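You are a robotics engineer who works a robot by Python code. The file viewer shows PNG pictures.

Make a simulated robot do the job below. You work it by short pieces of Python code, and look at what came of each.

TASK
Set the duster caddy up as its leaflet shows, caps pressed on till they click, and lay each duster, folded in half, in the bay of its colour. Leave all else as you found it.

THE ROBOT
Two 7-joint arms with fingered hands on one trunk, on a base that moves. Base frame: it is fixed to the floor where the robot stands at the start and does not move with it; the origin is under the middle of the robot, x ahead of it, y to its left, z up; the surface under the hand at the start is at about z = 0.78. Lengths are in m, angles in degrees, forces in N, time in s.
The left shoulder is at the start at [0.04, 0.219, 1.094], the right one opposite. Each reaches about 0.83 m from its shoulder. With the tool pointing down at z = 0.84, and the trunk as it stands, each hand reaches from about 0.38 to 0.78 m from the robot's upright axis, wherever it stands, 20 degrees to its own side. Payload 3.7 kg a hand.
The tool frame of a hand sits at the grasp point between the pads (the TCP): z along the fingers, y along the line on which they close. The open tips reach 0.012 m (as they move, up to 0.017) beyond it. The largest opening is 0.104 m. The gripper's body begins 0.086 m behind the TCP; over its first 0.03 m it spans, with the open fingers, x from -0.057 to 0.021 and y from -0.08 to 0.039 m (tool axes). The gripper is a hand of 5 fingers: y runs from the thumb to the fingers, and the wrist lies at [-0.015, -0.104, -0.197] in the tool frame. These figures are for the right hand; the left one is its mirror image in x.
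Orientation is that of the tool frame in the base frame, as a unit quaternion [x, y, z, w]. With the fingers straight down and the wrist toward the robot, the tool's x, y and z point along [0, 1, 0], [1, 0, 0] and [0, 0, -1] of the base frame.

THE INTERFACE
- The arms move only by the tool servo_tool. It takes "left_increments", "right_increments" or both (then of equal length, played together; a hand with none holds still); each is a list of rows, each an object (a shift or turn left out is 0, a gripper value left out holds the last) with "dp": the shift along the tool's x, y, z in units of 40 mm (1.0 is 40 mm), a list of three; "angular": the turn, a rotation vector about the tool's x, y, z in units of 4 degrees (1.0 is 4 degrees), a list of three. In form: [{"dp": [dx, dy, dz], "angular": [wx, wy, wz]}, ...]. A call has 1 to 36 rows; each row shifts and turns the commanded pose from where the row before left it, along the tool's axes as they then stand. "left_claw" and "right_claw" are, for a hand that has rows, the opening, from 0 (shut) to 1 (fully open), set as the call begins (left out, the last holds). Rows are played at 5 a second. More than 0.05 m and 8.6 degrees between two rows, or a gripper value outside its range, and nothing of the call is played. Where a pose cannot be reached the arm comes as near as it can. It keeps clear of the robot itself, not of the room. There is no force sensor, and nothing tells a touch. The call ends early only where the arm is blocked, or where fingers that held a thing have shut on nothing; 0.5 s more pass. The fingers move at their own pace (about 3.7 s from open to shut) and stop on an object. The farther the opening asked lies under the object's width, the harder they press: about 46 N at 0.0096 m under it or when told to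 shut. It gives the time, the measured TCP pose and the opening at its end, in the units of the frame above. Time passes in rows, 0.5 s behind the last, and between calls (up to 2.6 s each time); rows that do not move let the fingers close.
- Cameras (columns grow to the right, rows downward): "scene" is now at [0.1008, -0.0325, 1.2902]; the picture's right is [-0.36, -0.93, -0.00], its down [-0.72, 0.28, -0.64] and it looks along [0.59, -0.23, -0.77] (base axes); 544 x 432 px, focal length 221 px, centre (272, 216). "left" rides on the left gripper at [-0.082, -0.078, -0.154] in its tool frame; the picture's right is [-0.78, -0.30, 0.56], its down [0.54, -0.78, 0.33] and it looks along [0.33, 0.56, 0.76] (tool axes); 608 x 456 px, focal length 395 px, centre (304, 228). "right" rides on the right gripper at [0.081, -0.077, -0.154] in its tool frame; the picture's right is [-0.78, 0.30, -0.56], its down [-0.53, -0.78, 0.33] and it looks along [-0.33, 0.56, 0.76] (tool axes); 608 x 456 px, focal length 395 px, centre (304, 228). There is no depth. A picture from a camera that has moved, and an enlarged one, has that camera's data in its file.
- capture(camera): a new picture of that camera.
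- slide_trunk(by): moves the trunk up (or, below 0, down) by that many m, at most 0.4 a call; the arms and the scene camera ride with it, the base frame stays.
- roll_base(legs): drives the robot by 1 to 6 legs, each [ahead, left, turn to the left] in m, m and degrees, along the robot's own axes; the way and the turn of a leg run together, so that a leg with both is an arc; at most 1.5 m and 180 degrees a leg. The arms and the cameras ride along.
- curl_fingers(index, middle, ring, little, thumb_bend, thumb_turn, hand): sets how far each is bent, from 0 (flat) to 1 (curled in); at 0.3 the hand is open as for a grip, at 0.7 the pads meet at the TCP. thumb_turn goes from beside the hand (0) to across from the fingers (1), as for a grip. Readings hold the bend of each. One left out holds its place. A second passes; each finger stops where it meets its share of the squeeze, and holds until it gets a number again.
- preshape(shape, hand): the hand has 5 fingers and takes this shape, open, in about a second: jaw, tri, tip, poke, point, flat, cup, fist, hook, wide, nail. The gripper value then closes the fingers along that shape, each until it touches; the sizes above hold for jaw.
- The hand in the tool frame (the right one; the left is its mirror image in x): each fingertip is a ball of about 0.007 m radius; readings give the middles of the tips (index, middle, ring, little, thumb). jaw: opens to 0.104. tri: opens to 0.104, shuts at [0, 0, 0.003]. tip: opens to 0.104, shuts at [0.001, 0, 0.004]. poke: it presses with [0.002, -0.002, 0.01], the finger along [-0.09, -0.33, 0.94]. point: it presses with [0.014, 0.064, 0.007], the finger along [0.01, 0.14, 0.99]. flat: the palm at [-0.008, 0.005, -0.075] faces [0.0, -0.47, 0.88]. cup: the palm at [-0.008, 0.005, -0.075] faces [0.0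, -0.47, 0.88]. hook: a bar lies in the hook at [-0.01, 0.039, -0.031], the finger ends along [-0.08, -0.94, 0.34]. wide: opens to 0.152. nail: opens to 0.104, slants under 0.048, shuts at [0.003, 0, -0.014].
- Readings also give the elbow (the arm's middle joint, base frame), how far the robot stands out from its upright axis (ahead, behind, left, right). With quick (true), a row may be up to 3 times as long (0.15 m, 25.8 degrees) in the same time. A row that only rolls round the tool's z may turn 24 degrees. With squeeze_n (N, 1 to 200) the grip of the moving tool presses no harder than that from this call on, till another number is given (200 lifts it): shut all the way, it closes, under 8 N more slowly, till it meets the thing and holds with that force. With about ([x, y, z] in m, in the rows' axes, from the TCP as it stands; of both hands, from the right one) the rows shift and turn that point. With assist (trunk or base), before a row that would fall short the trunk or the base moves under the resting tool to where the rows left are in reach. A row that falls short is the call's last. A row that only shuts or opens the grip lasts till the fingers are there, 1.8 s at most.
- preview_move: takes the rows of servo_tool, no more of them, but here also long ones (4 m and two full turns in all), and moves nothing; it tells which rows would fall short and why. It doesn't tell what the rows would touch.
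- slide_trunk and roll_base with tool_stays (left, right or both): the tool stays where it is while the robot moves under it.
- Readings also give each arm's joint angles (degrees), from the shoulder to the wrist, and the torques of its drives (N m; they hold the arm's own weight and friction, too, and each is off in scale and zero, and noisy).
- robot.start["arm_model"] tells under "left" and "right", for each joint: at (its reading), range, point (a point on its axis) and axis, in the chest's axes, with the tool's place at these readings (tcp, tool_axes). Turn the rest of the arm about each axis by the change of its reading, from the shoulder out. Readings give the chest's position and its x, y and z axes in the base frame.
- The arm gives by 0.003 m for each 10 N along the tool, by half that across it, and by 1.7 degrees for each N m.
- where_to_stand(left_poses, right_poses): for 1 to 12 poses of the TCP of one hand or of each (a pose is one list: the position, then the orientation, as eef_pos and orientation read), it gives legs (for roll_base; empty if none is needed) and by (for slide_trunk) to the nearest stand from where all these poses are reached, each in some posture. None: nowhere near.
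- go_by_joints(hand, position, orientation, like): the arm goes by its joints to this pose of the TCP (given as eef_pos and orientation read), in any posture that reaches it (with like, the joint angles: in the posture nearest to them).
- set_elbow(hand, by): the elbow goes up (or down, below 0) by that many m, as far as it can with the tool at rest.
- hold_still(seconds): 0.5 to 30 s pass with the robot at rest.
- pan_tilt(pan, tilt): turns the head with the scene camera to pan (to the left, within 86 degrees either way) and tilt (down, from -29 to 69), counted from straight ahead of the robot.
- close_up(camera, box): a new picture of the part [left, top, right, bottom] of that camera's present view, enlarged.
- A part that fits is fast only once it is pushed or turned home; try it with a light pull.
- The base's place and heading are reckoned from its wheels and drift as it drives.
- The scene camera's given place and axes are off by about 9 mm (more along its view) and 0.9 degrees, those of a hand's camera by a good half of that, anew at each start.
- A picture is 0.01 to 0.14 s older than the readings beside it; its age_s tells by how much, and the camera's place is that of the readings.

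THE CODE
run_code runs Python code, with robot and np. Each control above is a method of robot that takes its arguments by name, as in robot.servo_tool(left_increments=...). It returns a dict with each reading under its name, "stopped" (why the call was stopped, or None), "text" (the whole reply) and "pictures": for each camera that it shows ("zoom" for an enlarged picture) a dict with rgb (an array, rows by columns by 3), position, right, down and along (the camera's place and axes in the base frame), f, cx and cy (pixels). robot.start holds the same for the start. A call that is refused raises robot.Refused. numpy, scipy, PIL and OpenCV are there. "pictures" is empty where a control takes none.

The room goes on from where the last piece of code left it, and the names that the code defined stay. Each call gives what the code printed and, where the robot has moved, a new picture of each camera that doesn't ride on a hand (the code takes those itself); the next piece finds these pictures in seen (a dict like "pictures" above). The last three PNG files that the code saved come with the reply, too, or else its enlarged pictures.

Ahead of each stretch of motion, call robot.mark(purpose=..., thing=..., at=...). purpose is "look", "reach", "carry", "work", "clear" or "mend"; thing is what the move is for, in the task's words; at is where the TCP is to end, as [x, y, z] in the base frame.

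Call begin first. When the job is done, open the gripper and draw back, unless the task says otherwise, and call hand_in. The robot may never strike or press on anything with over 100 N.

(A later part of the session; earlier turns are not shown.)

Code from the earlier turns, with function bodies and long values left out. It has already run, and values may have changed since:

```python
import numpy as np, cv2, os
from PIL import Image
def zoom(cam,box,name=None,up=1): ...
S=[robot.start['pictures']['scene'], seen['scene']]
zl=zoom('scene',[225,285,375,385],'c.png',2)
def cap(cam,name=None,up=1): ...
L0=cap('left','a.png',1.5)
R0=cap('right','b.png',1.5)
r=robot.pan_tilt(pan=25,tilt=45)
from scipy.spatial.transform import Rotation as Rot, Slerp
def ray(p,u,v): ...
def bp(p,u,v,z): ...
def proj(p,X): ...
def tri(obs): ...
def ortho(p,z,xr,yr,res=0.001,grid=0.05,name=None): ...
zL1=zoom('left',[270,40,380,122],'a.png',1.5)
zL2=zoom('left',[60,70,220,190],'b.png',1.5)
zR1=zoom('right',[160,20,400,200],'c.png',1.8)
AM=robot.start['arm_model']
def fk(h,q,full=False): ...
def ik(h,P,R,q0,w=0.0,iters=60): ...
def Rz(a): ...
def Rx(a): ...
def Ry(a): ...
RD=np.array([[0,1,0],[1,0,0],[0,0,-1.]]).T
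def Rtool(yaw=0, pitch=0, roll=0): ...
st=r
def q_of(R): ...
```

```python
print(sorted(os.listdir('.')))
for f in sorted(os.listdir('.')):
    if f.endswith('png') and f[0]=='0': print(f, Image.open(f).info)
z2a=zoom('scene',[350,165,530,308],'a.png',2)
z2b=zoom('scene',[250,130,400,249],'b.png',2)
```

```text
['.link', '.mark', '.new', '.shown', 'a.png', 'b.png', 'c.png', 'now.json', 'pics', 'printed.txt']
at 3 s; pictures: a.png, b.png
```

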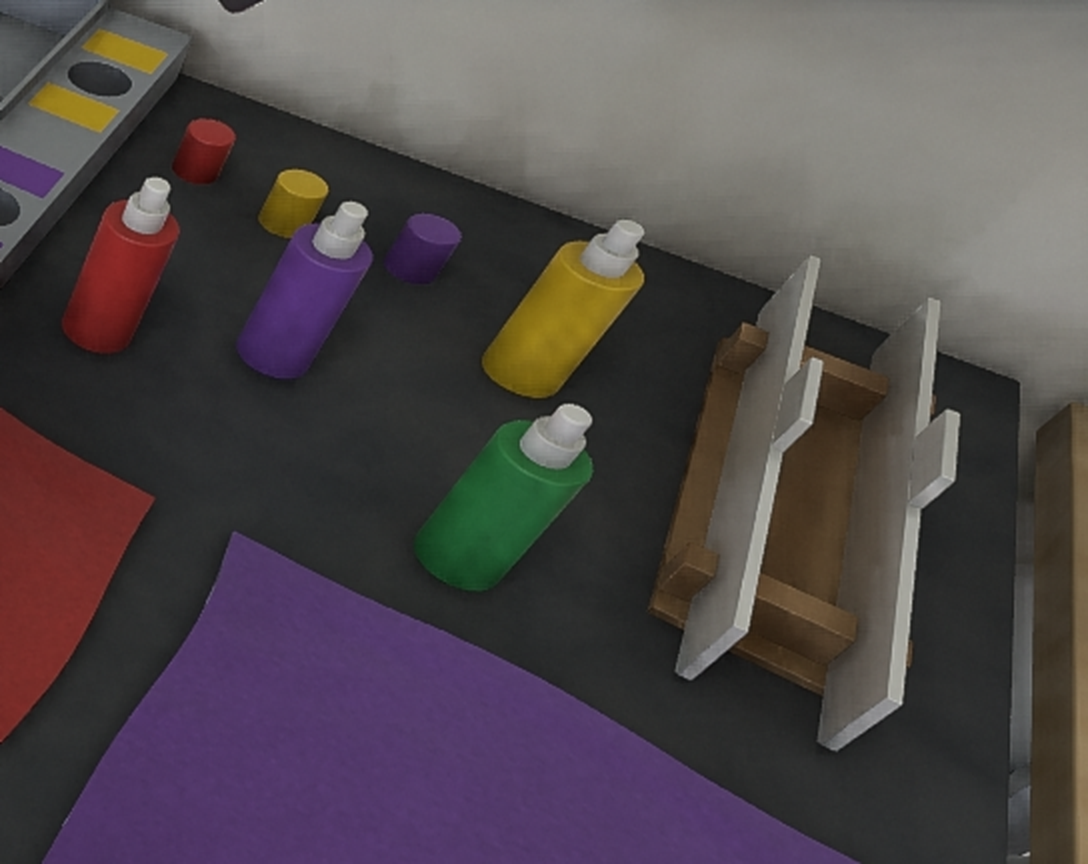

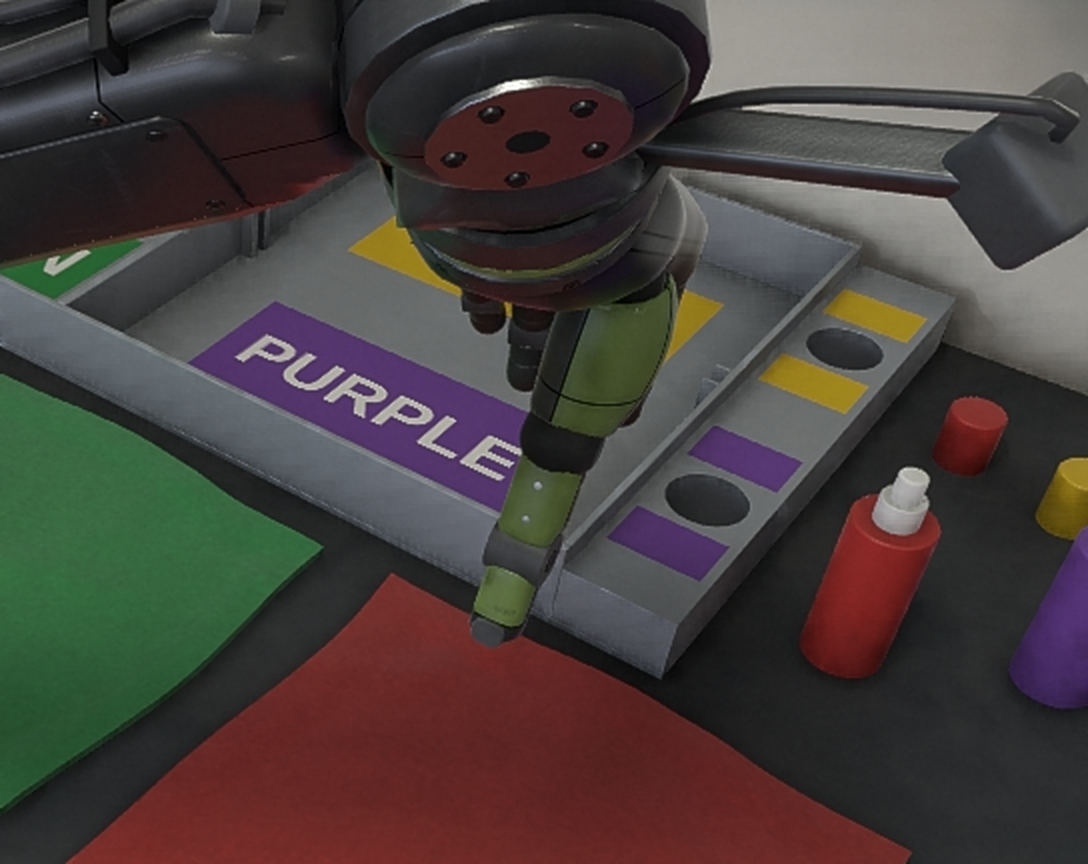

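```python
print(sorted(os.listdir('pics')))
for f in sorted(os.listdir('pics'))[:5]:
    if f.endswith('png'): print(f, Image.open('pics/'+f).info)
zL3=zoom('left',[290,0,590,225],'a.png',2)
zR2=zoom('right',[0,0,280,260],'b.png',2)
```

```text
['000_left.json', '000_left.png', '000_right.json', '000_right.png', '000_scene.json', '000_scene.png', '001_scene.json', '001_scene.png', '002_zoom.json', '002_zoom.png', '003_zoom.json', '003_zoom.png', '004_zoom.json', '004_zoom.png', '006_scene.json', '006_scene.png', '007_zoom.json', '007_zoom.png', '008_zoom.json', '008_zoom.png', '009_zoom.json', '009_zoom.png', '010_zoom.json', '010_zoom.png', '011_zoom.json', '011_zoom.png', '012_zoom.json', '012_zoom.png', '013_left.json', '013_left.png', '014_right.json', '014_right.png', '016_scene.json', '016_scene.png', '017_zoom.json', '017_zoom.png', '018_zoom.json', '018_zoom.png', '019_zoom.json', '019_zoom.png', '023_zoom.json', '023_zoom.png', '024_scene.json', '024_scene.png', '025_zoom.json', '025_zoom.png', '026_zoom.json', '026_zoom.png']
000_left.png {}
000_right.png {}
at 3 s; pictures: a.png, b.png
```

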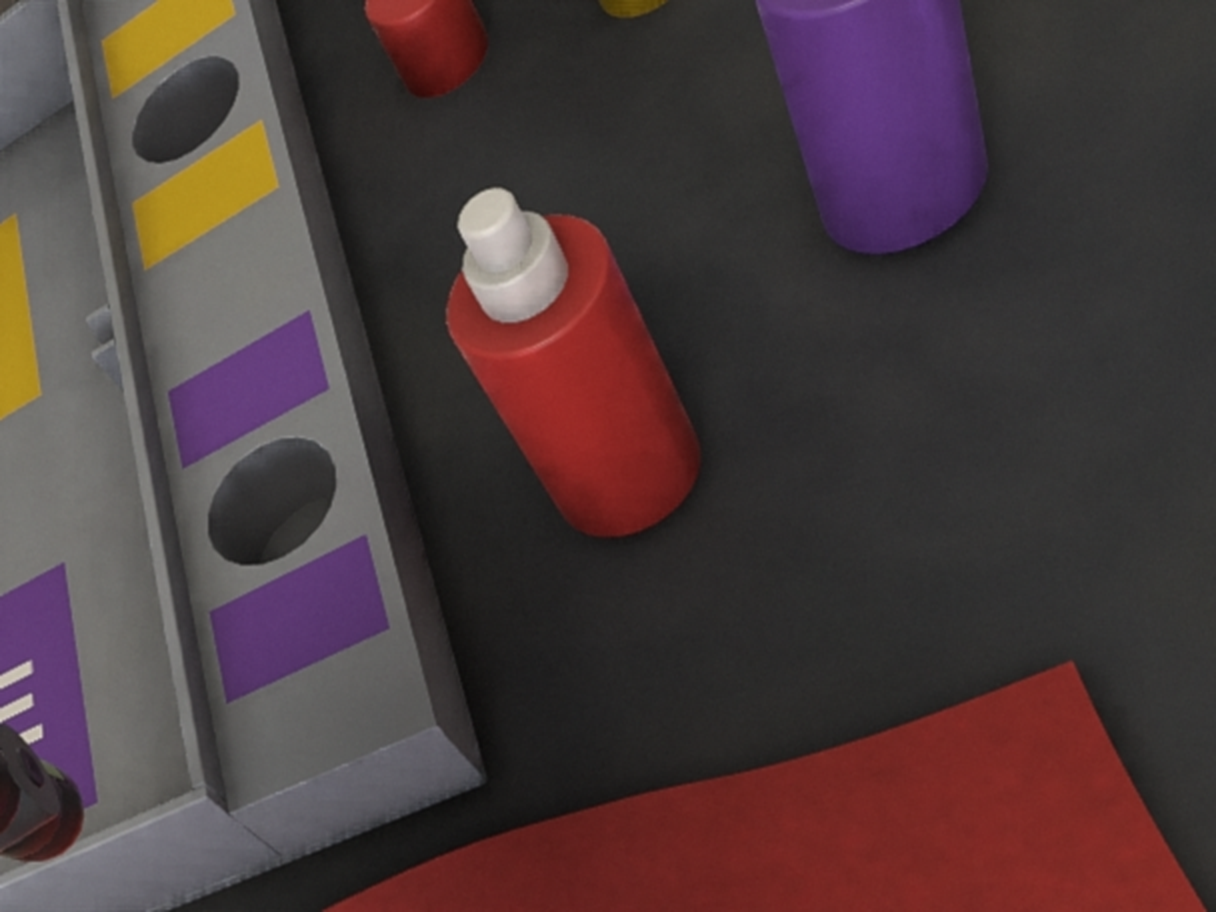

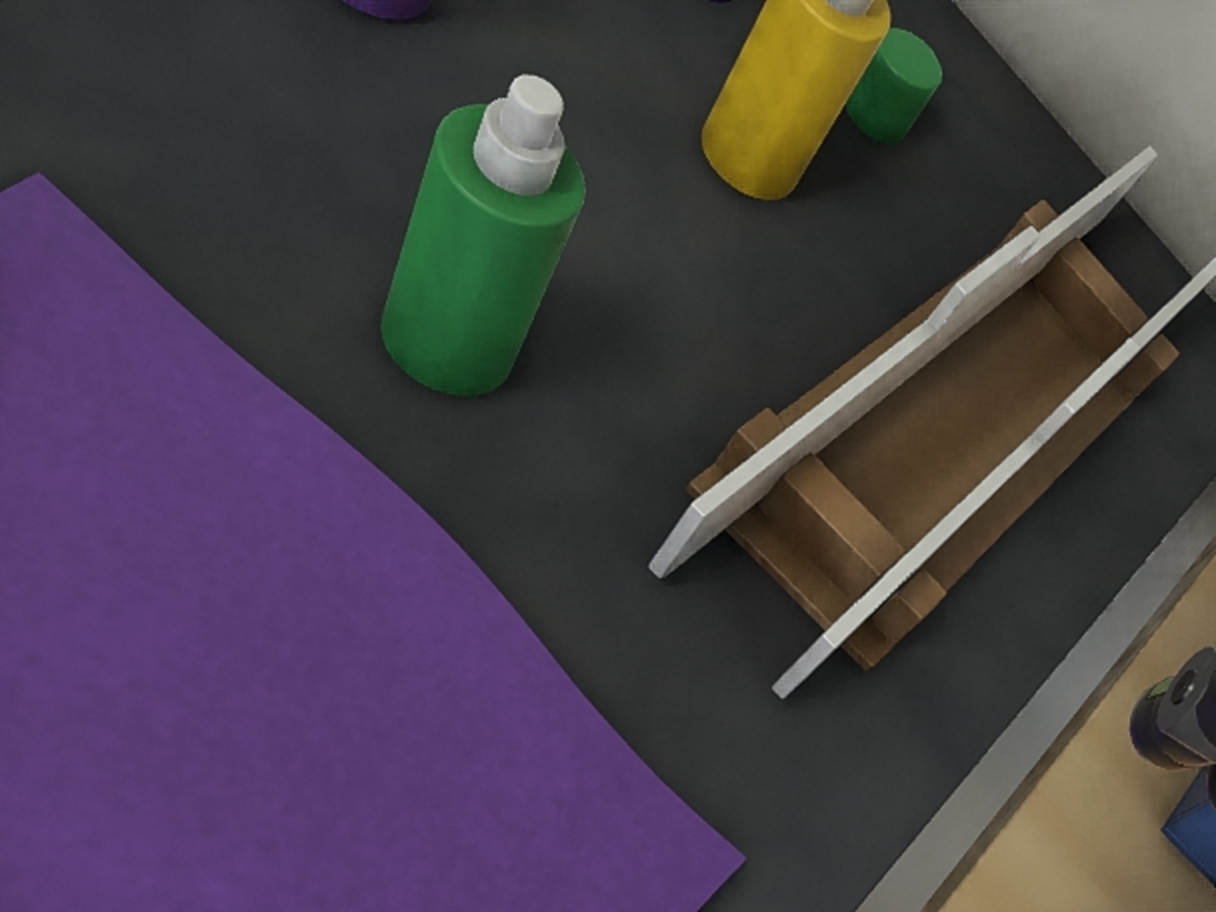

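```python
import json
print(open('pics/003_zoom.json').read())
def loadpic(n):
    d=json.load(open('pics/%s.json'%n)); d={k:(np.array(v) if isinstance(v,list) else v) for k,v in d.items()}
    d['rgb']=np.array(Image.open('pics/%s.png'%n).convert('RGB')); return d
PAR={}; PRI={}
def par(n,v,s=None):
    if n not in PAR: PAR[n]=float(v); PRI[n]=(float(v),s if s else 1.0)
for c,(sr,stt) in dict(scene=(0.6,0.006),left=(0.35,0.0035),right=(0.35,0.0035)).items():
    for i in range(3): par(f'm_{c}_r{i}',0,np.radians(sr)); par(f'm_{c}_t{i}',0,stt)
VIEWS={}; OBS=[]; PTS={}
def view(name,cam,stand):
    VIEWS[name]=(cam,stand)
    sr,stt=(0.08,0.0006) if cam=='scene' else (0.2,0.0018)
    for i in range(3): par(f'v_{name}_r{i}',0,np.radians(sr)); par(f'v_{name}_t{i}',0,stt)
    if stand!=0:
        par(f's{stand}_x',0,0.02);par(f's{stand}_y',0,0.02);par(f's{stand}_a',0,np.radians(1.5))
STC={0:np.zeros(2)}
def stand_T(P,s):
    # told base frame at stand s -> world
    if s==0: return np.eye(3),np.zeros(3)
    a=P[f's{s}_a']; c,sn=np.cos(a),np.sin(a); R=np.array([[c,-sn,0],[sn,c,0],[0,0,1]]); C=np.r_[STC[s],0]
    return R, C-R@C+np.array([P[f's{s}_x'],P[f's{s}_y'],0])
def rv(r):
    t=np.linalg.norm(r); K=np.array([[0,-r[2],r[1]],[r[2],0,-r[0]],[-r[1],r[0],0]])
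    return np.eye(3)+K+0.5*K@K if t<1e-4 else np.eye(3)+np.sin(t)/t*K+(1-np.cos(t))/t**2*K@K
def corr(p,cam,vname=None,stand=0,P=None):
    P=P or PAR
    R=np.array([p['right'],p['down'],p['along']],float).T
    r_=np.array([P[f'm_{cam}_r{i}'] for i in range(3)]); t_=np.array([P[f'm_{cam}_t{i}'] for i in range(3)])
    if vname:
        r_=r_+[P[f'v_{vname}_r{i}'] for i in range(3)]; t_=t_+[P[f'v_{vname}_t{i}'] for i in range(3)]
    o=np.array(p['position'])+R@t_; R=R@rv(r_)
    Rs,ts=stand_T(P,stand); o=Rs@o+ts; R=Rs@R
    q=dict(p); q.update(position=o,right=R[:,0],down=R[:,1],along=R[:,2]); return q
def cv_(p,vname): return corr(p,VIEWS[vname][0],vname,VIEWS[vname][1])
par('zt',0.78,0.01)
for n,v in dict(c_x=0.90,c_y=0.355,c_a=np.radians(-15),D=0.165,Lh=0.36,hd=0.035,hw=0.05,hf=0.004,aw=0.08,bw=0.33,lc=0.04,lh=0.013,lw=0.023,af=0.08,bf=0.15,fa=0.045,fb=0.1).items(): par(n,v,0.1)
def cad(P,a,b,h):
    c,s=np.cos(P['c_a']),np.sin(P['c_a']); return np.array([P['c_x']+c*a-s*b,P['c_y']+s*a+c*b,P['zt']+h])
def point(P,k):
    if k[0]=='DL':
        _,s,t,kk,i,j=k; return cad(P,t*P['aw']+kk*P['lc']+i*P['lh'],s*P['bw']+j*P['lw'],P['hd'])
    if k[0]=='FL':
        _,s,t,i,j=k; return cad(P,t*P['af']+i*P['fa'],s*P['bf']+j*P['fb'],P['hf'])
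    if k[0]=='DC':
        _,s,t,top=k; return cad(P,t*P['D'],s*P['Lh'],P['hd']*top)
    if k[0]=='H':
        _,n,h=k; return np.array([P[n+'_x'],P[n+'_y'],P['zt']+(P[h] if h else 0)])
    if k[0]=='F':
        return np.array([P[k[1]+'_x'],P[k[1]+'_y'],P[k[1]+'_z']])
    if k[0]=='DV':
        _,n,e,w=k; l=e*(P['dvt'] if w=='tab' else P['dvl']); h=P['dv0']+{'tab':P['dvH'],'top':P['dvh'],'bot':0}[w]; a=P[n+'_a']
        return np.array([P[n+'_x']+l*np.cos(a),P[n+'_y']+l*np.sin(a),P['zt']+h])
for n,v in dict(hb=0.11,hc=0.03,hcl=0.003,dvt=0.025,dvl=0.14,dv0=0.005,dvH=0.065,dvh=0.045,d1_x=0.72,d1_y=-0.3,d1_a=-0.26,d2_x=0.71,d2_y=-0.35,d2_a=-0.26).items(): par(n,v,0.1)
PRI['hcl']=(0.003,0.002)
def add(vname,p,sc,d,sig=1.0):
    for k,(u,v) in d.items():
        if k[0]=='H' and k[1]+'_x' not in PAR:
            X=bp(cv_(p,vname),u/sc,v/sc,PAR['zt']+(PAR[k[2]] if k[2] else 0)); par(k[1]+'_x',X[0],1); par(k[1]+'_y',X[1],1)
        if k[0]=='F' and k[1]+'_x' not in PAR:
            X=bp(cv_(p,vname),u/sc,v/sc,0.82); par(k[1]+'_x',X[0],1); par(k[1]+'_y',X[1],1); par(k[1]+'_z',X[2],1)
    OBS.append((vname,{k:v for k,v in p.items() if k!='rgb'},list(d.keys()),np.array(list(d.values()),float)/sc,sig))
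def solve(free=None,verbose=True):
    names=[n for n in PAR if (free is None or free(n))]
    x0=np.array([PAR[n] for n in names]); mu=np.array([PRI[n][0] for n in names]); sg=np.array([PRI[n][1] for n in names])
    def one(P,o):
        vn,p,ks,uv,sig=o
        q=corr(p,VIEWS[vn][0],vn,VIEWS[vn][1],P)
        return ((proj(q,np.array([point(P,k) for k in ks]))-uv)/sig).ravel()
    class Tr(dict):
        def __getitem__(s,k): s.used.add(k); return dict.__getitem__(s,k)
    dep=[]
    for o in OBS:
        T=Tr(PAR); T.used=set(); one(T,o); dep.append([i for i,n in enumerate(names) if n in T.used])
    x=x0.copy()
    for it in range(8):
        P=dict(PAR); P.update(zip(names,x)); H=np.diag(1/sg**2); g=(x-mu)/sg**2
        for o,dp in zip(OBS,dep):
            if not dp: continue
            e=one(P,o); J=np.zeros((len(e),len(dp)))
            for c,i in enumerate(dp):
                P[names[i]]=x[i]+1e-6; J[:,c]=(one(P,o)-e)/1e-6; P[names[i]]=x[i]
            w=1/np.maximum(1,np.abs(e)/2) 
            H[np.ix_(dp,dp)]+=J.T@(J*w[:,None]); g[dp]+=J.T@(w*e)
        dx=-np.linalg.solve(H,g); x+=dx
        if np.abs(dx).max()<2e-5: break
    PAR.update(zip(names,map(float,x))); global SD; SD=dict(zip(names,np.sqrt(np.diag(np.linalg.inv(H)))))
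    if verbose:
        for o,dp in zip(OBS,dep):
            e=one(PAR,o).reshape(-1,2); n=np.linalg.norm(e,axis=1)
            if verbose==2 or o is OBS[-1] or n.max()>3 or verbose is True: print(o[0],len(n),'rms %.2f'%np.sqrt((n**2).mean()),[(o[2][i],e[i].round(1).tolist()) for i in np.where(n>2.5)[0]])
def show(f):
    print(', '.join('%s=%.4f(%.4f)'%(n,PAR[n],SD.get(n,0)) for n in PAR if f(n)))
def DL(s,t,k,fl=None,nl=None,fr=None,nr=None):
    return {('DL',s,t,k,i,j):v for (i,j),v in zip([(1,1),(-1,1),(1,-1),(-1,-1)],[fl,nl,fr,nr]) if v}
def FL(s,t,fl=None,nl=None,fr=None,nr=None):
    return {('FL',s,t,i,j):v for (i,j),v in zip([(1,1),(-1,1),(1,-1),(-1,-1)],[fl,nl,fr,nr]) if v}
def DV(n,nt=None,nb=None,ft=None,tn=None,tf=None):
    return {k:v for k,v in zip([('DV',n,-1,'top'),('DV',n,-1,'bot'),('DV',n,1,'top'),('DV',n,-1,'tab'),('DV',n,1,'tab')],[nt,nb,ft,tn,tf]) if v}
B=lambda c:('H','b'+c,'hb'); Cp=lambda c:('H','k'+c,'hc'); CL=lambda n:('H',n,'hcl'); TC=('H','tc',None)
view('S0','scene',0);view('S1','scene',0);view('S2','scene',0);view('L0','left',0);view('R0','right',0)
add('L0',zL3,2,{**DL(-1,1,1,(102,40),(112,96),None,(235,13)),**DL(-1,1,-1,(133,204),(145,269),(263,120),(279,187)),**DL(-1,-1,1,(168,392),(183,467),(310,311),(329,388)),**DL(-1,-1,-1,(210,612),(227,703),(367,536),(389,628)),
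 ('DC',-1,-1,1):(437,726),('DC',-1,-1,0):(486,779),**FL(-1,1,None,None,(17,214),(41,394)),**FL(-1,-1,None,None,(65,563),(97,802)),CL('Rfr'):(1072,660),B('R'):(487,213)})
add('L0',zL2,1.5,{**FL(-1,1,(793,264)),**FL(1,1,(216,651),None,(525,445))})
add('S2',z2b,2,{**DL(-1,1,1,(845,290),(825,313),(925,318),(908,341)),**DL(-1,1,-1,(784,355),(760,378),(867,387),(847,414)),**DL(-1,-1,1,(716,425),(688,452),(802,462),(778,492)),**DL(-1,-1,-1,(638,506),(606,538),(729,547),(699,581)),
 ('DC',-1,-1,1):(679,624),('DC',-1,-1,0):(662,678),('DC',-1,1,1):(956,297),**FL(-1,-1,(274,302)),**FL(-1,1,None,(348,251),(723,304)),CL('Gfr'):(322,547),CL('Rfl'):(391,574),CL('Rfr'):(910,852),B('R'):(913,477),Cp('R'):(978,414)})
add('S2',z2a,2,{B('R'):(157,187),B('P'):(353,212),B('Y'):(628,231),B('G'):(574,417),Cp('R'):(211,134),Cp('Y'):(302,185),Cp('P'):(434,231),CL('Rfr'):(154,497),CL('Pfl'):(233,532),TC:(1020,382),
 **DV('d1',(741,629),(684,675),(814,258),(806,423),(816,361)),**DV('d2',(895,702),(827,746),(934,300),(948,479),(953,412))})
add('S1',zl,2,{B('R'):(146,325),B('P'):(348,274),B('Y'):(585,194),B('G'):(610,438),Cp('R'):(207,209),Cp('Y'):(311,238),Cp('P'):(444,242),CL('Rfr'):(273,749),CL('Pfl'):(371,751),TC:(929,201),('DC',-1,1,1):(160,100),
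 **DV('d1',(841,611),(832,688),(742,150),(793,337),(779,265)),**DV('d2',(980,624),(969,703),(836,157),(909,347),(888,274))})
add('R0',zR1,1.8,{TC:(943,411),**DV('d1',(178,571),(123,652),(770,104),(520,285),(615,207)),**DV('d2',(349,742),(282,809),(876,228),(660,438),(745,353))})
add('R0',zR2,2,{B('G'):(537,94),CL('Pfl'):(39,173),CL('Pfr'):(746,858),Cp('G'):(911,58)})
z03=loadpic('003_zoom'); z04=loadpic('004_zoom')
add('S0',z03,1,{B('R'):(109.5,194),B('P'):(191,164),B('Y'):(286,124),B('G'):(300,203),Cp('R'):(132,159),Cp('Y'):(178,163),Cp('P'):(233.5,157),CL('Rfr'):(191.5,323),CL('Pfl'):(226.5,317),CL('Pfr'):(464,300),TC:(425,120)})
add('S0',z04,1,{CL('Gfr'):(313,274),CL('Gfl'):(93,290),CL('Yfr'):(59,294),**FL(-1,-1,(240,198),(214,238)),**FL(1,-1,None,None,(158,204))},1.5)
solve(); show(lambda n:not n.startswith('v_'))
```

```text
{"position": [0.1008, -0.0325, 1.2902], "right": [-0.3646, -0.9312, -0.0006], "down": [-0.7166, 0.281, -0.6383], "along": [0.5946, -0.2323, -0.7698], "f": 666.6, "cx": 338.5, "cy": 355.0, "age_s": 0.022}
L0 23 rms 0.51 []
L0 3 rms 15.68 [(('FL', 1, 1, 1, 1), [-10.6, 8.1]), (('FL', 1, 1, 1, -1), [19.6, -13.1])]
S2 27 rms 0.74 []
S2 20 rms 0.62 []
S1 21 rms 0.61 []
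R0 11 rms 0.60 []
R0 4 rms 0.24 []
S0 11 rms 0.42 []
S0 6 rms 1.68 [(('FL', -1, -1, -1, 1), [-0.2, 3.6])]
m_scene_r0=0.0132(0.0023), m_scene_t0=0.0073(0.0016), m_scene_r1=-0.0098(0.0024), m_scene_t1=0.0013(0.0019), m_scene_r2=-0.0160(0.0022), m_scene_t2=0.0111(0.0016), m_left_r0=-0.0004(0.0040), m_left_t0=-0.0016(0.0023), m_left_r1=-0.0018(0.0034), m_left_t1=-0.0004(0.0024), m_left_r2=0.0080(0.0038), m_left_t2=-0.0040(0.0026), m_right_r0=0.0048(0.0040), m_right_t0=-0.0043(0.0024), m_right_r1=-0.0043(0.0040), m_right_t1=0.0000(0.0023), m_right_r2=0.0033(0.0039), m_right_t2=0.0041(0.0026), zt=0.7788(0.0037), c_x=0.8954(0.0060), c_y=0.3609(0.0040), c_a=-0.2384(0.0032), D=0.1643(0.0015), Lh=0.3624(0.0028), hd=0.0329(0.0009), hw=0.0500(0.1000), hf=0.0027(0.0010), aw=0.0793(0.0007), bw=0.3346(0.0026), lc=0.0398(0.0004), lh=0.0144(0.0002), lw=0.0227(0.0002), af=0.0802(0.0008), bf=0.1542(0.0013), fa=0.0440(0.0005), fb=0.0989(0.0008), hb=0.0996(0.0017), hc=0.0244(0.0043), hcl=0.0025(0.0013), dvt=0.0242(0.0004), dvl=0.1442(0.0013), dv0=0.0070(0.0016), dvH=0.0570(0.0007), dvh=0.0370(0.0006), d1_x=0.7311(0.0048), d1_y=-0.3110(0.0029), d1_a=-0.2363(0.0033), d2_x=0.7195(0.0047), d2_y=-0.3596(0.0032), d2_a=-0.2352(0.0034), Rfr_x=0.5955(0.0037), Rfr_y=-0.0642(0.0021), bR_x=0.7025(0.0045), bR_y=-0.0208(0.0022), Gfr_x=0.6621(0.0045), Gfr_y=0.2142(0.0029), Rfl_x=0.6585(0.0045), Rfl_y=0.1775(0.0028), kR_x=0.8777(0.0085), kR_y=-0.0529(0.0027), bP_x=0.7246(0.0047), bP_y=-0.1076(0.0023), bY_x=0.7666(0.0051), bY_y=-0.2246(0.0027), bG_x=0.6228(0.0039), bG_y=-0.1941(0.0023), kY_x=0.8489(0.0081), kY_y=-0.1055(0.0027), kP_x=0.8380(0.0080), kP_y=-0.1739(0.0031), Pfl_x=0.5901(0.0037), Pfl_y=-0.0998(0.0021), tc_x=0.8741(0.0062), tc_y=-0.4591(0.0041), Pfr_x=0.5285(0.0034), Pfr_y=-0.3419(0.0029), kG_x=0.8390(0.0082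), kG_y=-0.2505(0.0030), Gfl_x=0.7244(0.0056), Gfl_y=0.4575(0.0046), Yfr_x=0.7310(0.0057), Yfr_y=0.4930(0.0048)
at 3 s; pictures: none, as the robot has not moved
```

```python
def drop(k,vn=None):
    for i,o in enumerate(OBS):
        if k in o[2] and (vn is None or o[0]==vn):
            j=o[2].index(k); OBS[i]=(o[0],o[1],o[2][:j]+o[2][j+1:],np.delete(o[3],j,0),o[4])
drop(('FL',1,1,1,-1)); drop(('FL',-1,-1,-1,1))
solve(); show(lambda n:n in 'zt c_x c_y c_a D Lh hd bw aw bf hb hc dvl dv0 dvh dvH'.split())
TH=np.degrees(PAR['c_a']); RT=Rz(TH)
toT=lambda X:RT.T@np.asarray(X,float)
fromT=lambda X:RT@np.asarray(X,float)
for n in ['c','d1','d2','bR','bP','bY','bG','kR','kY','kP','kG','tc','Rfr','Rfl']: print(n,toT([PAR[n+'_x'],PAR[n+'_y'],0]).round(3))
q0=cv_(S[0],'S0'); print('front edge',[toT(bp(q0,u,v,PAR['zt'])).round(3) for u,v in[(352,275),(200,290),(20,312)]])
q1=cv_(S[1],'S1')
print('shelf',[toT(tri([(q1,*a),(q0,*b)])[0]).round(3) for a,b in [((233,233.5),(152.5,61.5)),((367,240),(315,57.5))]])
def wallpt(q,u,v,U):
    o,d=ray(q,u,v);o=toT(o);d=toT(d);return (o+d*(U-o[0])/d[0]).round(3)
for U in(0.88,0.9,0.92): print(U,wallpt(q1,233,235,U),wallpt(q1,367,242,U),wallpt(q0,152.5,62,U),wallpt(q0,315,58,U))
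rng=np.random.default_rng(0)
def best_ik(h,PT,R,u0,v0,zc=1.0935,n=10,hd=0):
    P=Rz(-hd)@(np.array(PT)-[u0,v0,zc]); R=Rz(-hd)@R; out=[]
    rg=np.array(AM[h]['range'])
    for k in range(n):
        q0_=np.array(AM[h]['at'])+(0 if k==0 else rng.normal(0,35,7))
        q,e,el=ik(h,P,R,q0_)
        out.append((round(e,3),-min((q-rg[:,0]).min(),(rg[:,1]-q).min()),q.round(0),(el+[0,0,zc]).round(2)))
    out.sort(key=lambda o:o[:2]); return out[0]
for v0 in(-0.15,-0.1,-0.05,0.0):
  for tl in (15,25):
    print(v0,tl,'L',best_ik('left',[0.784,-0.13,0.835],Rtool(-90,0,tl),0.16,v0))
    print(v0,tl,'R',best_ik('right',[0.784,-0.18,0.835],Rtool(90,0,-tl),0.16,v0))
```

```text
L0 23 rms 0.44 []
L0 2 rms 0.77 []
S2 27 rms 0.69 []
S2 20 rms 0.63 []
S1 21 rms 0.59 []
R0 11 rms 0.63 []
R0 4 rms 0.28 []
S0 11 rms 0.42 []
S0 5 rms 0.95 []
zt=0.7777(0.0038), c_x=0.8994(0.0061), c_y=0.3604(0.0040), c_a=-0.2368(0.0032), D=0.1664(0.0016), Lh=0.3605(0.0028), hd=0.0328(0.0009), aw=0.0803(0.0008), bw=0.3324(0.0026), bf=0.1504(0.0012), hb=0.1002(0.0018), hc=0.0224(0.0044), dvl=0.1456(0.0013), dv0=0.0073(0.0017), dvH=0.0572(0.0007), dvh=0.0371(0.0006)
c [0.79  0.561 0.   ]
d1 [ 0.788 -0.131  0.   ]
d2 [ 0.788 -0.181  0.   ]
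bR [0.691 0.146 0.   ]
bP [0.733 0.067 0.   ]
bY [ 0.802 -0.038  0.   ]
bG [ 0.654 -0.042  0.   ]
kR [0.874 0.157 0.   ]
kY [0.858 0.098 0.   ]
kP [0.863 0.028 0.   ]
kG [ 0.883 -0.045  0.   ]
tc [ 0.963 -0.242  0.   ]
Rfr [0.596 0.079 0.   ]
Rfl [0.601 0.33  0.   ]
front edge [array([ 0.327, -0.239,  0.778]), array([0.332, 0.127, 0.778]), array([0.328, 0.511, 0.778])]
shelf [array([0.83 , 0.217, 1.103]), array([ 0.854, -0.229,  1.095])]
0.88 [0.88  0.232 1.079] [ 0.88  -0.239  1.079] [0.88  0.233 1.089] [ 0.88  -0.236  1.087]
0.9 [0.9   0.238 1.072] [ 0.9   -0.245  1.072] [0.9   0.24  1.084] [ 0.9   -0.242  1.082]
0.92 [0.92  0.244 1.065] [ 0.92  -0.252  1.064] [0.92  0.246 1.079] [ 0.92  -0.248  1.077]
-0.15 15 L (np.float64(0.0), np.float64(-39.21666453199441), array([ 82.,  16., -87.,  54., 108., -54., -66.]), array([0.35, 0.29, 1.05]))
-0.15 15 R (np.float64(0.0), np.float64(-36.46826812053497), array([ 68.,  13., -55.,  55.,  81., -69., -65.]), array([ 0.33, -0.28,  0.99]))
-0.15 25 L (np.float64(0.0), np.float64(-44.83905886586513), array([ 83.,  22., -92.,  68., 101., -42., -60.]), array([0.34, 0.32, 1.06]))
-0.15 25 R (np.float64(0.0), np.float64(-39.41281095254269), array([ 61.,  16., -50.,  68.,  70., -65., -64.]), array([ 0.32, -0.29,  0.96]))
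-0.1 15 L (np.float64(0.0), np.float64(-31.75062347844159), array([ 84.,   9., -92.,  49., 112., -51., -64.]), array([0.35, 0.25, 1.06]))
-0.1 15 R (np.float64(0.0), np.float64(-42.40581924654472), array([ 67.,  19., -54.,  58.,  84., -71., -69.]), array([ 0.32, -0.31,  0.99]))
-0.1 25 L (np.float64(0.0), np.float64(-37.52470521534049), array([ 84.,  15., -94.,  63.,  99., -40., -56.]), array([0.35, 0.28, 1.06]))
-0.1 25 R (np.float64(0.0), np.float64(-48.01046048621575), array([ 64.,  25., -56.,  70.,  80., -62., -66.]), array([ 0.31, -0.34,  0.97]))
-0.05 15 L (np.float64(0.0), np.float64(-22.793128712345062), array([ 85.,  -0., -96.,  41., 116., -50., -65.]), array([0.35, 0.2 , 1.07]))
-0.05 15 R (np.float64(0.0), np.float64(-45.20808004195126), array([ 70.,  26., -60.,  58.,  92., -70., -73.]), array([ 0.32, -0.34,  1.  ]))
-0.05 25 L (np.float64(0.0), np.float64(-29.35682253285983), array([ 79.,   6., -85.,  56.,  90., -45., -53.]), array([0.35, 0.24, 1.04]))
-0.05 25 R (np.float64(0.0), np.float64(-53.61867984835233), array([ 64.,  31., -58.,  71.,  86., -61., -72.]), array([ 0.3 , -0.37,  0.98]))
0.0 15 L (np.float64(0.0), np.float64(-10.759820930704274), array([ 83., -12., -90.,  24., 112., -53., -68.]), array([0.34, 0.13, 1.06]))
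0.0 15 R (np.float64(0.064), np.float64(-3.0), array([-63., 144.,  34.,  82.,  -8.,  31.,  74.]), array([ 0.28, -0.4 ,  1.2 ]))
0.0 25 L (np.float64(0.0), np.float64(-20.108676862997875), array([ 81.,  -3., -88.,  47.,  93., -43., -54.]), array([0.35, 0.18, 1.05]))
0.0 25 R (np.float64(0.0), np.float64(-48.5419630397337), array([ 61.,  34., -50.,  69.,  86., -66., -78.]), array([ 0.28, -0.38,  0.97]))
at 3 s; pictures: none, as the robot has not moved
```

```python
ST={'r':r}
def upd(r):
    if 'left_eef_pos' in r: ST['r']=r
    return r
def pose(h):
    r=ST['r']; return np.array(r[h+'_eef_pos'],float),Rot.from_quat(r[h+'_orientation']).as_matrix()
def brief(r,hs=('left','right')):
    print('t',r['t'],'stopped',r['stopped'],'base',r['robot x, y, heading'],'chest z',r['chest position'][2])
    for h in hs:
        p=np.array(r[h+'_eef_pos']); R=Rot.from_quat(r[h+'_orientation']).as_matrix()
        e=Rot.from_matrix(RT.T@R@RD.T).as_euler('ZYX',degrees=True)
        print(h,'T',toT(p).round(4),'ypr',(e*[1,-1,1]).round(1),'open',r[h+'_opening'],'q',r[h+'_joint angles'],'elb',toT(r[h+'_elbow']).round(2))
def drive_to(u0,v0,hd=0):
    x,y,a=ST['r']['robot x, y, heading']; T=fromT([u0,v0,0]); turn=TH+hd-a
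    if abs(turn)<0.4: turn=0.0
    d=Rz(-a-turn/2)@(T-[x,y,0]); t=np.radians(turn)
    if abs(t)>1e-6: d=d*(t/2)/np.sin(t/2)
    r=upd(robot.roll_base(legs=[[float(d[0]),float(d[1]),float(turn)]])); brief(r)
    print('base T',toT(list(r['robot x, y, heading'][:2])+[0]).round(3)); return r
robot.mark(purpose='reach',thing='dividers',at=fromT([0.68,-0.005,0.97]).round(3).tolist())
r=drive_to(0.17,-0.10)
r=upd(robot.pan_tilt(pan=0,tilt=42))
```

```text
t 5.0 stopped None base [0.1425, -0.129, -13.1] chest z 1.0933
left T [0.6786 0.0017 0.9717] ypr [ 0.7 -0.3  0.4] open 0.1037 q [83.2, 31.6, -66.9, 107.9, 54.4, -98.2, 66.5] elb [0.48 0.28 1.07]
right T [ 0.5884 -0.4494  0.9979] ypr [-0.1 -0.5 -0.3] open 0.1037 q [-2.7, 109.4, 12.4, 121.8, 88.0, -58.4, 41.2] elb [ 0.23 -0.61  1.2 ]
base T [ 0.169 -0.092  0.   ]
at 6 s; pictures: scene
```

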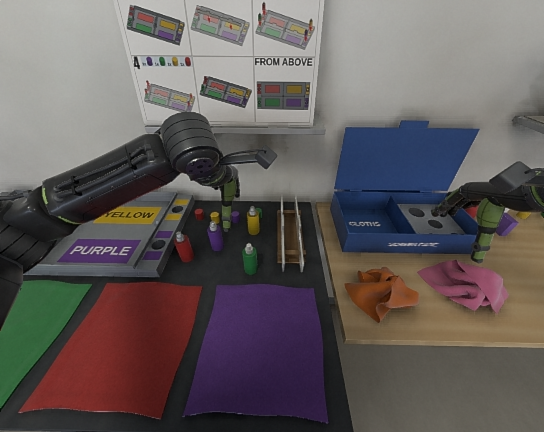

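```python
SA=seen['scene']; STC[1]=np.array(ST['r']['robot x, y, heading'][:2])
zA1=zoom('scene',[170,180,330,307],'a.png',2)
zA2=zoom('scene',[30,180,200,315],'b.png',2)
LA=cap('left','c.png',2)
```

```text
at 6 s; pictures: a.png, b.png, c.png
```

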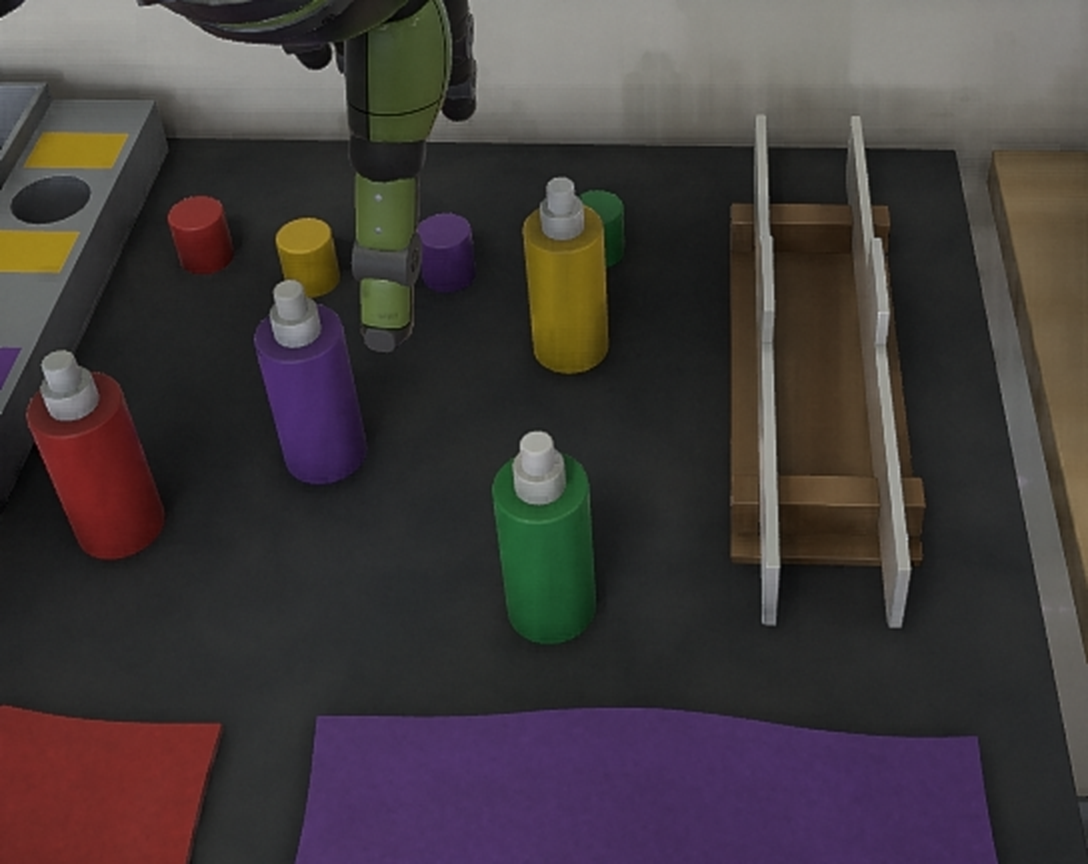

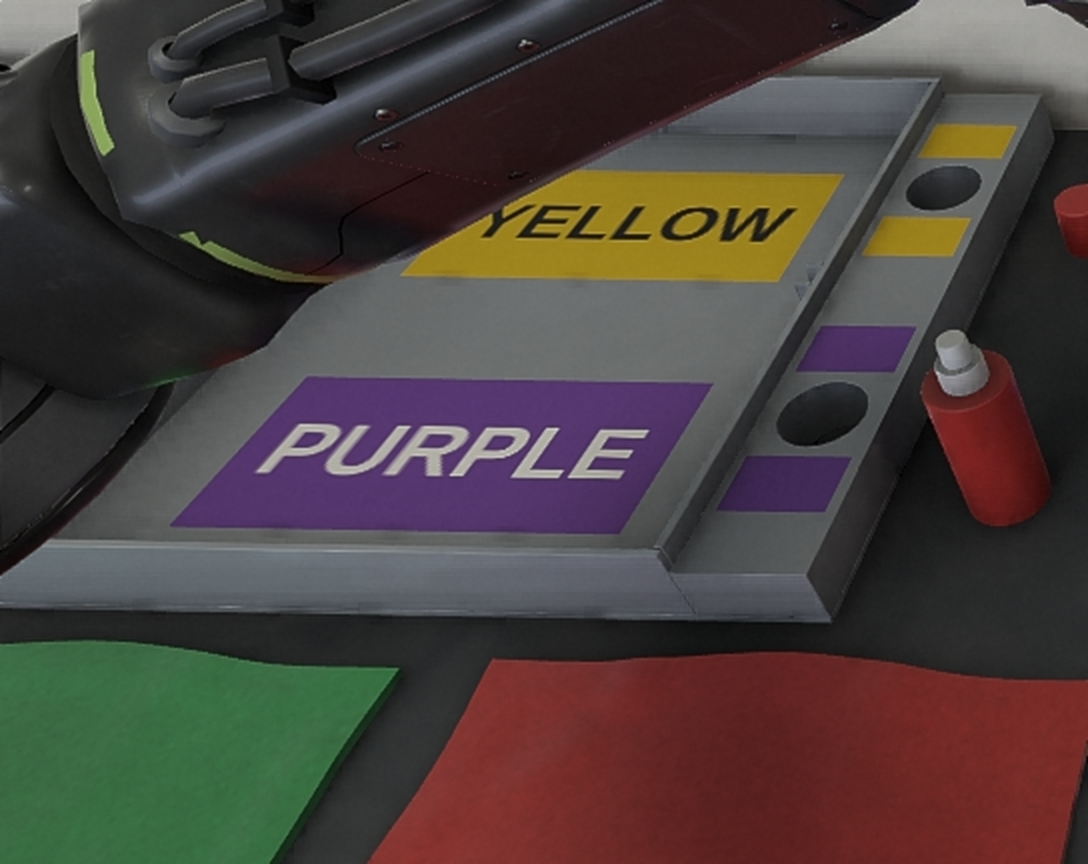

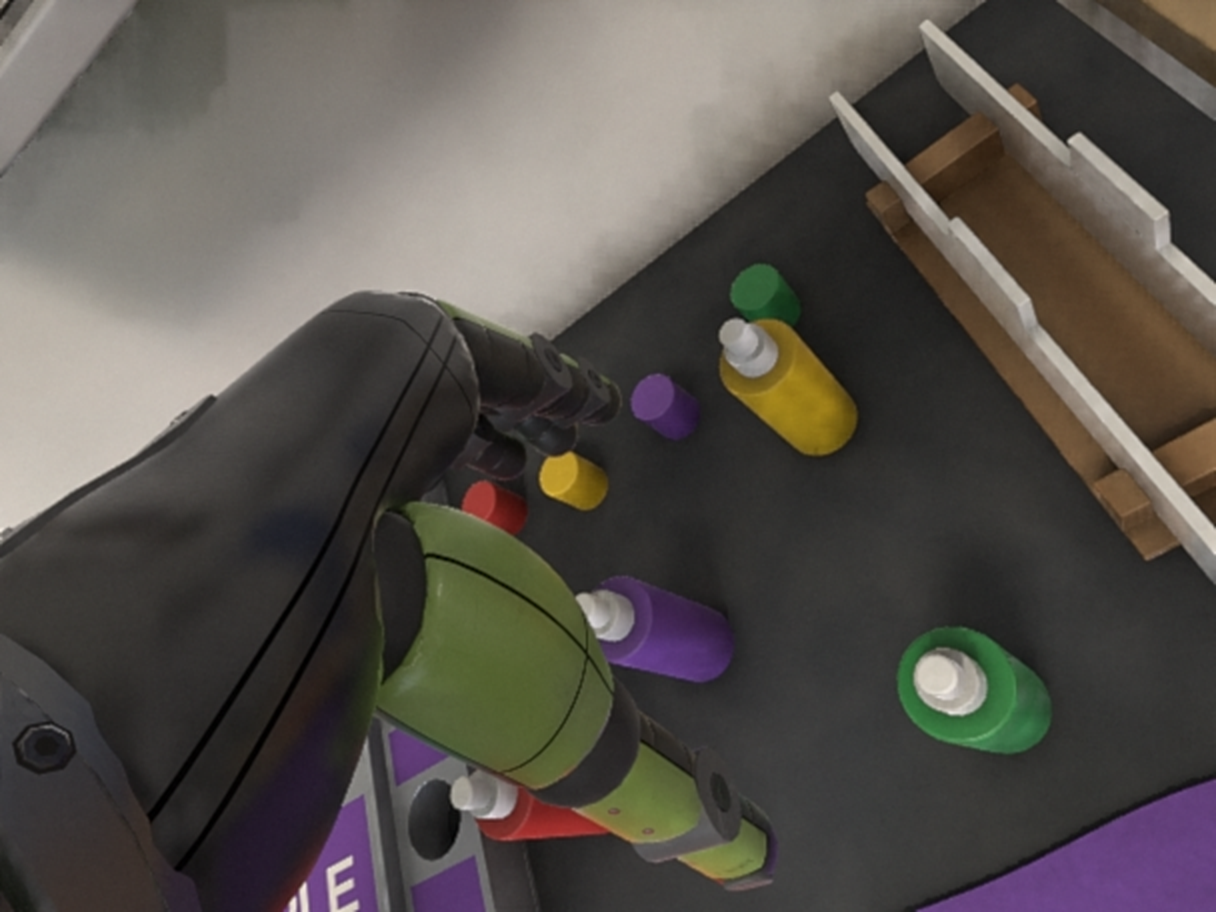

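```python
view('SA','scene',1);view('LA','left',1)
add('SA',zA1,2,{B('R'):(58,360),B('P'):(289,290),B('Y'):(560,186),B('G'):(536,442),Cp('R'):(196,213),Cp('Y'):(305,236),Cp('P'):(445,230),Cp('G'):(598,207),CL('Rfr'):(221,724),CL('Pfl'):(317,716),CL('Pfr'):(977,737),TC:(955,151),('DC',-1,1,1):(155,100),
 **DV('d1',(770,566),(769,624),(761,116),(768,312),(767,237)),**DV('d2',(903,568),(895,626),(856,117),(883,313),(876,239))})
add('SA',zA2,2,{**DL(-1,1,1,(936,124),(920,156),(1017,126),(1004,158)),**DL(-1,1,-1,(884,216),(863,255),(971,218),(954,257)),**DL(-1,-1,1,(821,325),(796,371),(916,327),(895,373)),**DL(-1,-1,-1,(747,455),(717,510),(851,457),(826,512)),
 ('DC',-1,-1,1):(807,575),('DC',-1,-1,0):(831,622),('DC',-1,1,1):(1041,95),**FL(-1,-1,(306,376),(169,526),(714,383),(621,533)),**FL(-1,1,None,(401,276),(843,175),(779,282)),CL('Gfr'):(399,668),CL('Rfl'):(492,659),B('R'):(952,339)})
add('LA',LA,2,{B('R'):(466,794),B('Y'):(734,333),B('G'):(936,673),Cp('Y'):(559,473),Cp('P'):(653,397),Cp('G'):(757,287),**DV('d1',None,None,(836,96),(1025,303),(956,221)),**DV('d2',None,None,(926,24),(1162,213),(1076,138))},0.7)
solve(); show(lambda n:n[:2] in('m_','s1') or n in 'zt c_x c_y c_a D Lh hd bw aw bf hb hc dvl dv0 dvh dvH d1_a d2_a'.split())
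def told(X,s):
    R,t=stand_T(PAR,s); return R.T@(np.asarray(X,float)-t)
def obj(n,h=0,s=None):
    X=np.array([PAR[n+'_x'],PAR[n+'_y'],PAR['zt']+h]); return toT(told(X,s) if s else X)
for n in ['c','d1','d2','bR','bP','bY','bG','kR','kY','kP','kG']: print(n,obj(n,0,1).round(4))
# path helpers (table frame)
def poseT(h):
    p,R=pose(h); return toT(p),RT.T@R
def dense(wps,blend=0.03):
    # wps: list of (p,R); rounded corners
    P=np.array([w[0] for w in wps],float); Rs=Rot.from_matrix([w[1] for w in wps])
    seg=[max(np.linalg.norm(P[i+1]-P[i]),np.degrees((Rs[i].inv()*Rs[i+1]).magnitude())*0.005,1e-5) for i in range(len(P)-1)]
    s=np.r_[0,np.cumsum(seg)]; sl=Slerp(s,Rs); t=np.linspace(0,s[-1],400)
    lin=lambda x:np.stack([np.interp(x,s,P[:,k]) for k in range(3)],-1)
    w=np.zeros_like(t)
    for i in range(1,len(P)-1):
        b=min(blend,0.5*seg[i-1],0.5*seg[i]); w=np.maximum(w,np.where(np.abs(t-s[i])<b,b,0))
    k=np.linspace(-1,1,21); PP=np.mean([lin(np.clip(t+w*a,0,s[-1])) for a in k],0)
    return t,PP,sl
def sample(wps,n=None,v=0.036,blend=0.03,ease=True):
    t,PP,sl=dense(wps,blend); L=t[-1]
    if n is None: n=max(1,int(np.ceil(L/v))+(1 if ease and L>0.004 else 0))
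    w=np.ones(n)
    if ease and n>2: w[0]=0.6; w[-1]=0.4
    x=np.cumsum(w)/w.sum()*L; x=np.clip(x,0,L)
    return [(np.array([np.interp(a,t,PP[:,k]) for k in range(3)]),sl([a]).as_matrix()[0]) for a in x]
def torows(p0,R0_,ps):
    rows=[]
    for p,R in ps:
        rows.append({'dp':(R0_.T@(p-p0)/0.04).round(5).tolist(),'angular':(np.degrees(Rot.from_matrix(R0_.T@R).as_rotvec())/4).round(5).tolist()}); p0,R0_=p,R
    return rows
CMD={}
def plan(left=None,right=None,v=0.036,blend=0.03,n=None,ease=True,frm='meas'):
    W={h:w for h,w in(('left',left),('right',right)) if w is not None}; st0={}
    for h in W:
        st0[h]=CMD[h] if (frm=='cmd' and h in CMD) else poseT(h); full=[st0[h]]
        for p,R in W[h]: full.append((np.array(p,float) if p is not None else full[-1][0],R if R is not None else full[-1][1]))
        W[h]=full
    if n is None: n=max(len(sample(w,None,v,blend,ease)) for w in W.values())
    return {h+'_increments':torows(*st0[h],sample(W[h],n,v,blend,ease)) for h in W},W
def prev(**k):
    a,W=plan(**k); r=robot.preview_move(**a); print(len(list(a.values())[0]),'rows:',r['text']); return r
def move(left=None,right=None,v=0.036,blend=0.03,n=None,ease=True,frm='meas',tail=0,**kw):
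    a,W=plan(left,right,v,blend,n,ease,frm)
    for k in a: a[k]+= [{'dp':[0,0,0]}]*tail
    r=upd(robot.servo_tool(**a,**kw)); brief(r,list(W))
    for h in W:
        CMD[h]=W[h][-1]; p,R=poseT(h); print('  err',h,((p-W[h][-1][0])*1000).round(1),'mm',np.degrees(Rot.from_matrix(R@W[h][-1][1].T).as_rotvec()).round(1),'deg')
    return r
def mark(purpose,thing,pT): robot.mark(purpose=purpose,thing=thing,at=fromT(pT).round(3).tolist())
d1=obj('d1',0,1); d2=obj('d2',0,1)
RL=Rtool(-90,0,15); RR=Rtool(90,0,-15)
prev(left=[([0.74,-0.10,0.96],Rtool(-65,0,10)),(d1+[0,0,0.12],RL),(d1+[0,0,0.055],RL)])
prev(right=[([0.70,-0.33,0.99],Rtool(70,0,-10)),(d2+[0,0,0.12],RR),(d2+[0,0,0.055],RR)])
```

```text
L0 23 rms 0.42 []
L0 2 rms 0.70 []
S2 27 rms 0.73 []
S2 20 rms 0.72 []
S1 21 rms 0.52 []
R0 11 rms 0.72 []
R0 4 rms 0.50 []
S0 11 rms 0.44 []
S0 5 rms 1.01 []
SA 23 rms 0.55 []
SA 29 rms 0.64 []
LA 12 rms 0.75 []
m_scene_r0=0.0162(0.0018), m_scene_t0=0.0052(0.0016), m_scene_r1=-0.0080(0.0023), m_scene_t1=0.0016(0.0018), m_scene_r2=-0.0173(0.0020), m_scene_t2=0.0107(0.0015), m_left_r0=0.0030(0.0032), m_left_t0=-0.0042(0.0021), m_left_r1=-0.0022(0.0029), m_left_t1=-0.0001(0.0022), m_left_r2=0.0078(0.0032), m_left_t2=-0.0044(0.0024), m_right_r0=0.0050(0.0038), m_right_t0=-0.0037(0.0023), m_right_r1=-0.0025(0.0037), m_right_t1=-0.0007(0.0022), m_right_r2=0.0047(0.0038), m_right_t2=0.0040(0.0026), zt=0.7775(0.0036), c_x=0.8999(0.0056), c_y=0.3604(0.0038), c_a=-0.2369(0.0030), D=0.1667(0.0013), Lh=0.3608(0.0025), hd=0.0329(0.0008), aw=0.0804(0.0006), bw=0.3328(0.0023), bf=0.1505(0.0011), hb=0.0998(0.0012), hc=0.0270(0.0014), dvl=0.1457(0.0011), dv0=0.0071(0.0013), dvH=0.0573(0.0006), dvh=0.0372(0.0005), d1_a=-0.2385(0.0031), d2_a=-0.2375(0.0031), s1_x=0.0019(0.0014), s1_y=-0.0040(0.0016),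 s1_a=-0.0008(0.0019)
c [0.787  0.5653 0.7775]
d1 [ 0.7859 -0.1272  0.7775]
d2 [ 0.7861 -0.1775  0.7775]
bR [0.689  0.1501 0.7775]
bP [0.7316 0.0704 0.7775]
bY [ 0.8014 -0.0343  0.7775]
bG [ 0.6523 -0.038   0.7775]
kR [0.8649 0.1596 0.7775]
kY [0.8493 0.1016 0.7775]
kP [0.855  0.0324 0.7775]
kG [ 0.8746 -0.0435  0.7775]
16 rows: every row is in reach
left fingertips at the last pose, as now bent (base frame): [[0.715, -0.362, 0.829], [0.731, -0.367, 0.833], [0.746, -0.372, 0.841], [0.756, -0.371, 0.863], [0.748, -0.25, 0.832]]
19 rows: right hand would fall short: row 15, 16, 17, 18, 19 (row 15: joint 1, 2 at its end (1 is at the shoulder); short by 0.019 m and 2.0 degrees; another posture of the arm reaches the last pose; with assist the robot looks for a place from which the rows are in reach)
right fingertips at the last pose, as now bent (base frame): [[0.731, -0.298, 0.83], [0.748, -0.301, 0.833], [0.763, -0.305, 0.841], [0.771, -0.309, 0.864], [0.709, -0.413, 0.832]]
at 6 s; pictures: scene
```

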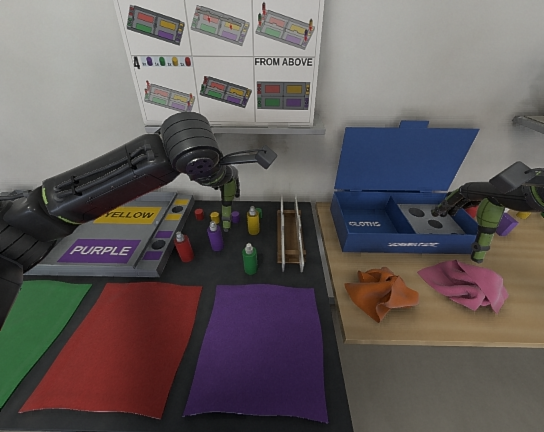

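```python
mark('reach','left divider',d1+[0,0,0.055])
r=upd(robot.preshape(shape='tri',hand='left')); print(r['left_fingertips'],r['left_bend'])
r=move(left=[([0.74,-0.10,0.96],Rtool(-65,0,10)),(d1+[0,0,0.135],RL),(d1+[0,0,0.105],RL)],left_claw=0.3)
print(r['left_fingertips'],r['left_bend'],list(r['pictures'].keys()))
LA2=cap('left','a.png',2)
zA3=zoom('scene',[220,160,340,255],'b.png',2)
```

```text
[[-0.0077, 0.0584, 0.0032], [0.0089, 0.059, 0.0043], [0.0248, -0.0071, -0.0536], [0.0357, -0.0087, -0.0555], [-0.0003, -0.0584, 0.0016]] [0.31, 0.3, 0.93, 0.92, 0.3, 0.97]
t 11.2 stopped None base [0.1425, -0.1289, -13.1] chest z 1.0926
left T [ 0.785  -0.1261  0.8843] ypr [-89.9   0.2  14.9] open 0.0301 q [77.3, 8.4, -64.6, 54.3, 86.4, -66.7, -56.7] elb [0.52 0.16 1.03]
  err left [-0.9  1.1  1.8] mm [-0.2  0.1  0.1] deg
[[-0.0088, 0.0233, 0.0041], [0.0086, 0.0217, 0.0048], [0.0239, -0.0069, -0.0551], [0.0356, -0.0079, -0.0617], [0.0004, -0.0233, 0.0034]] [0.58, 0.59, 0.95, 0.96, 0.59, 1.0] []
at 11 s; pictures: scene, a.png, b.png
```

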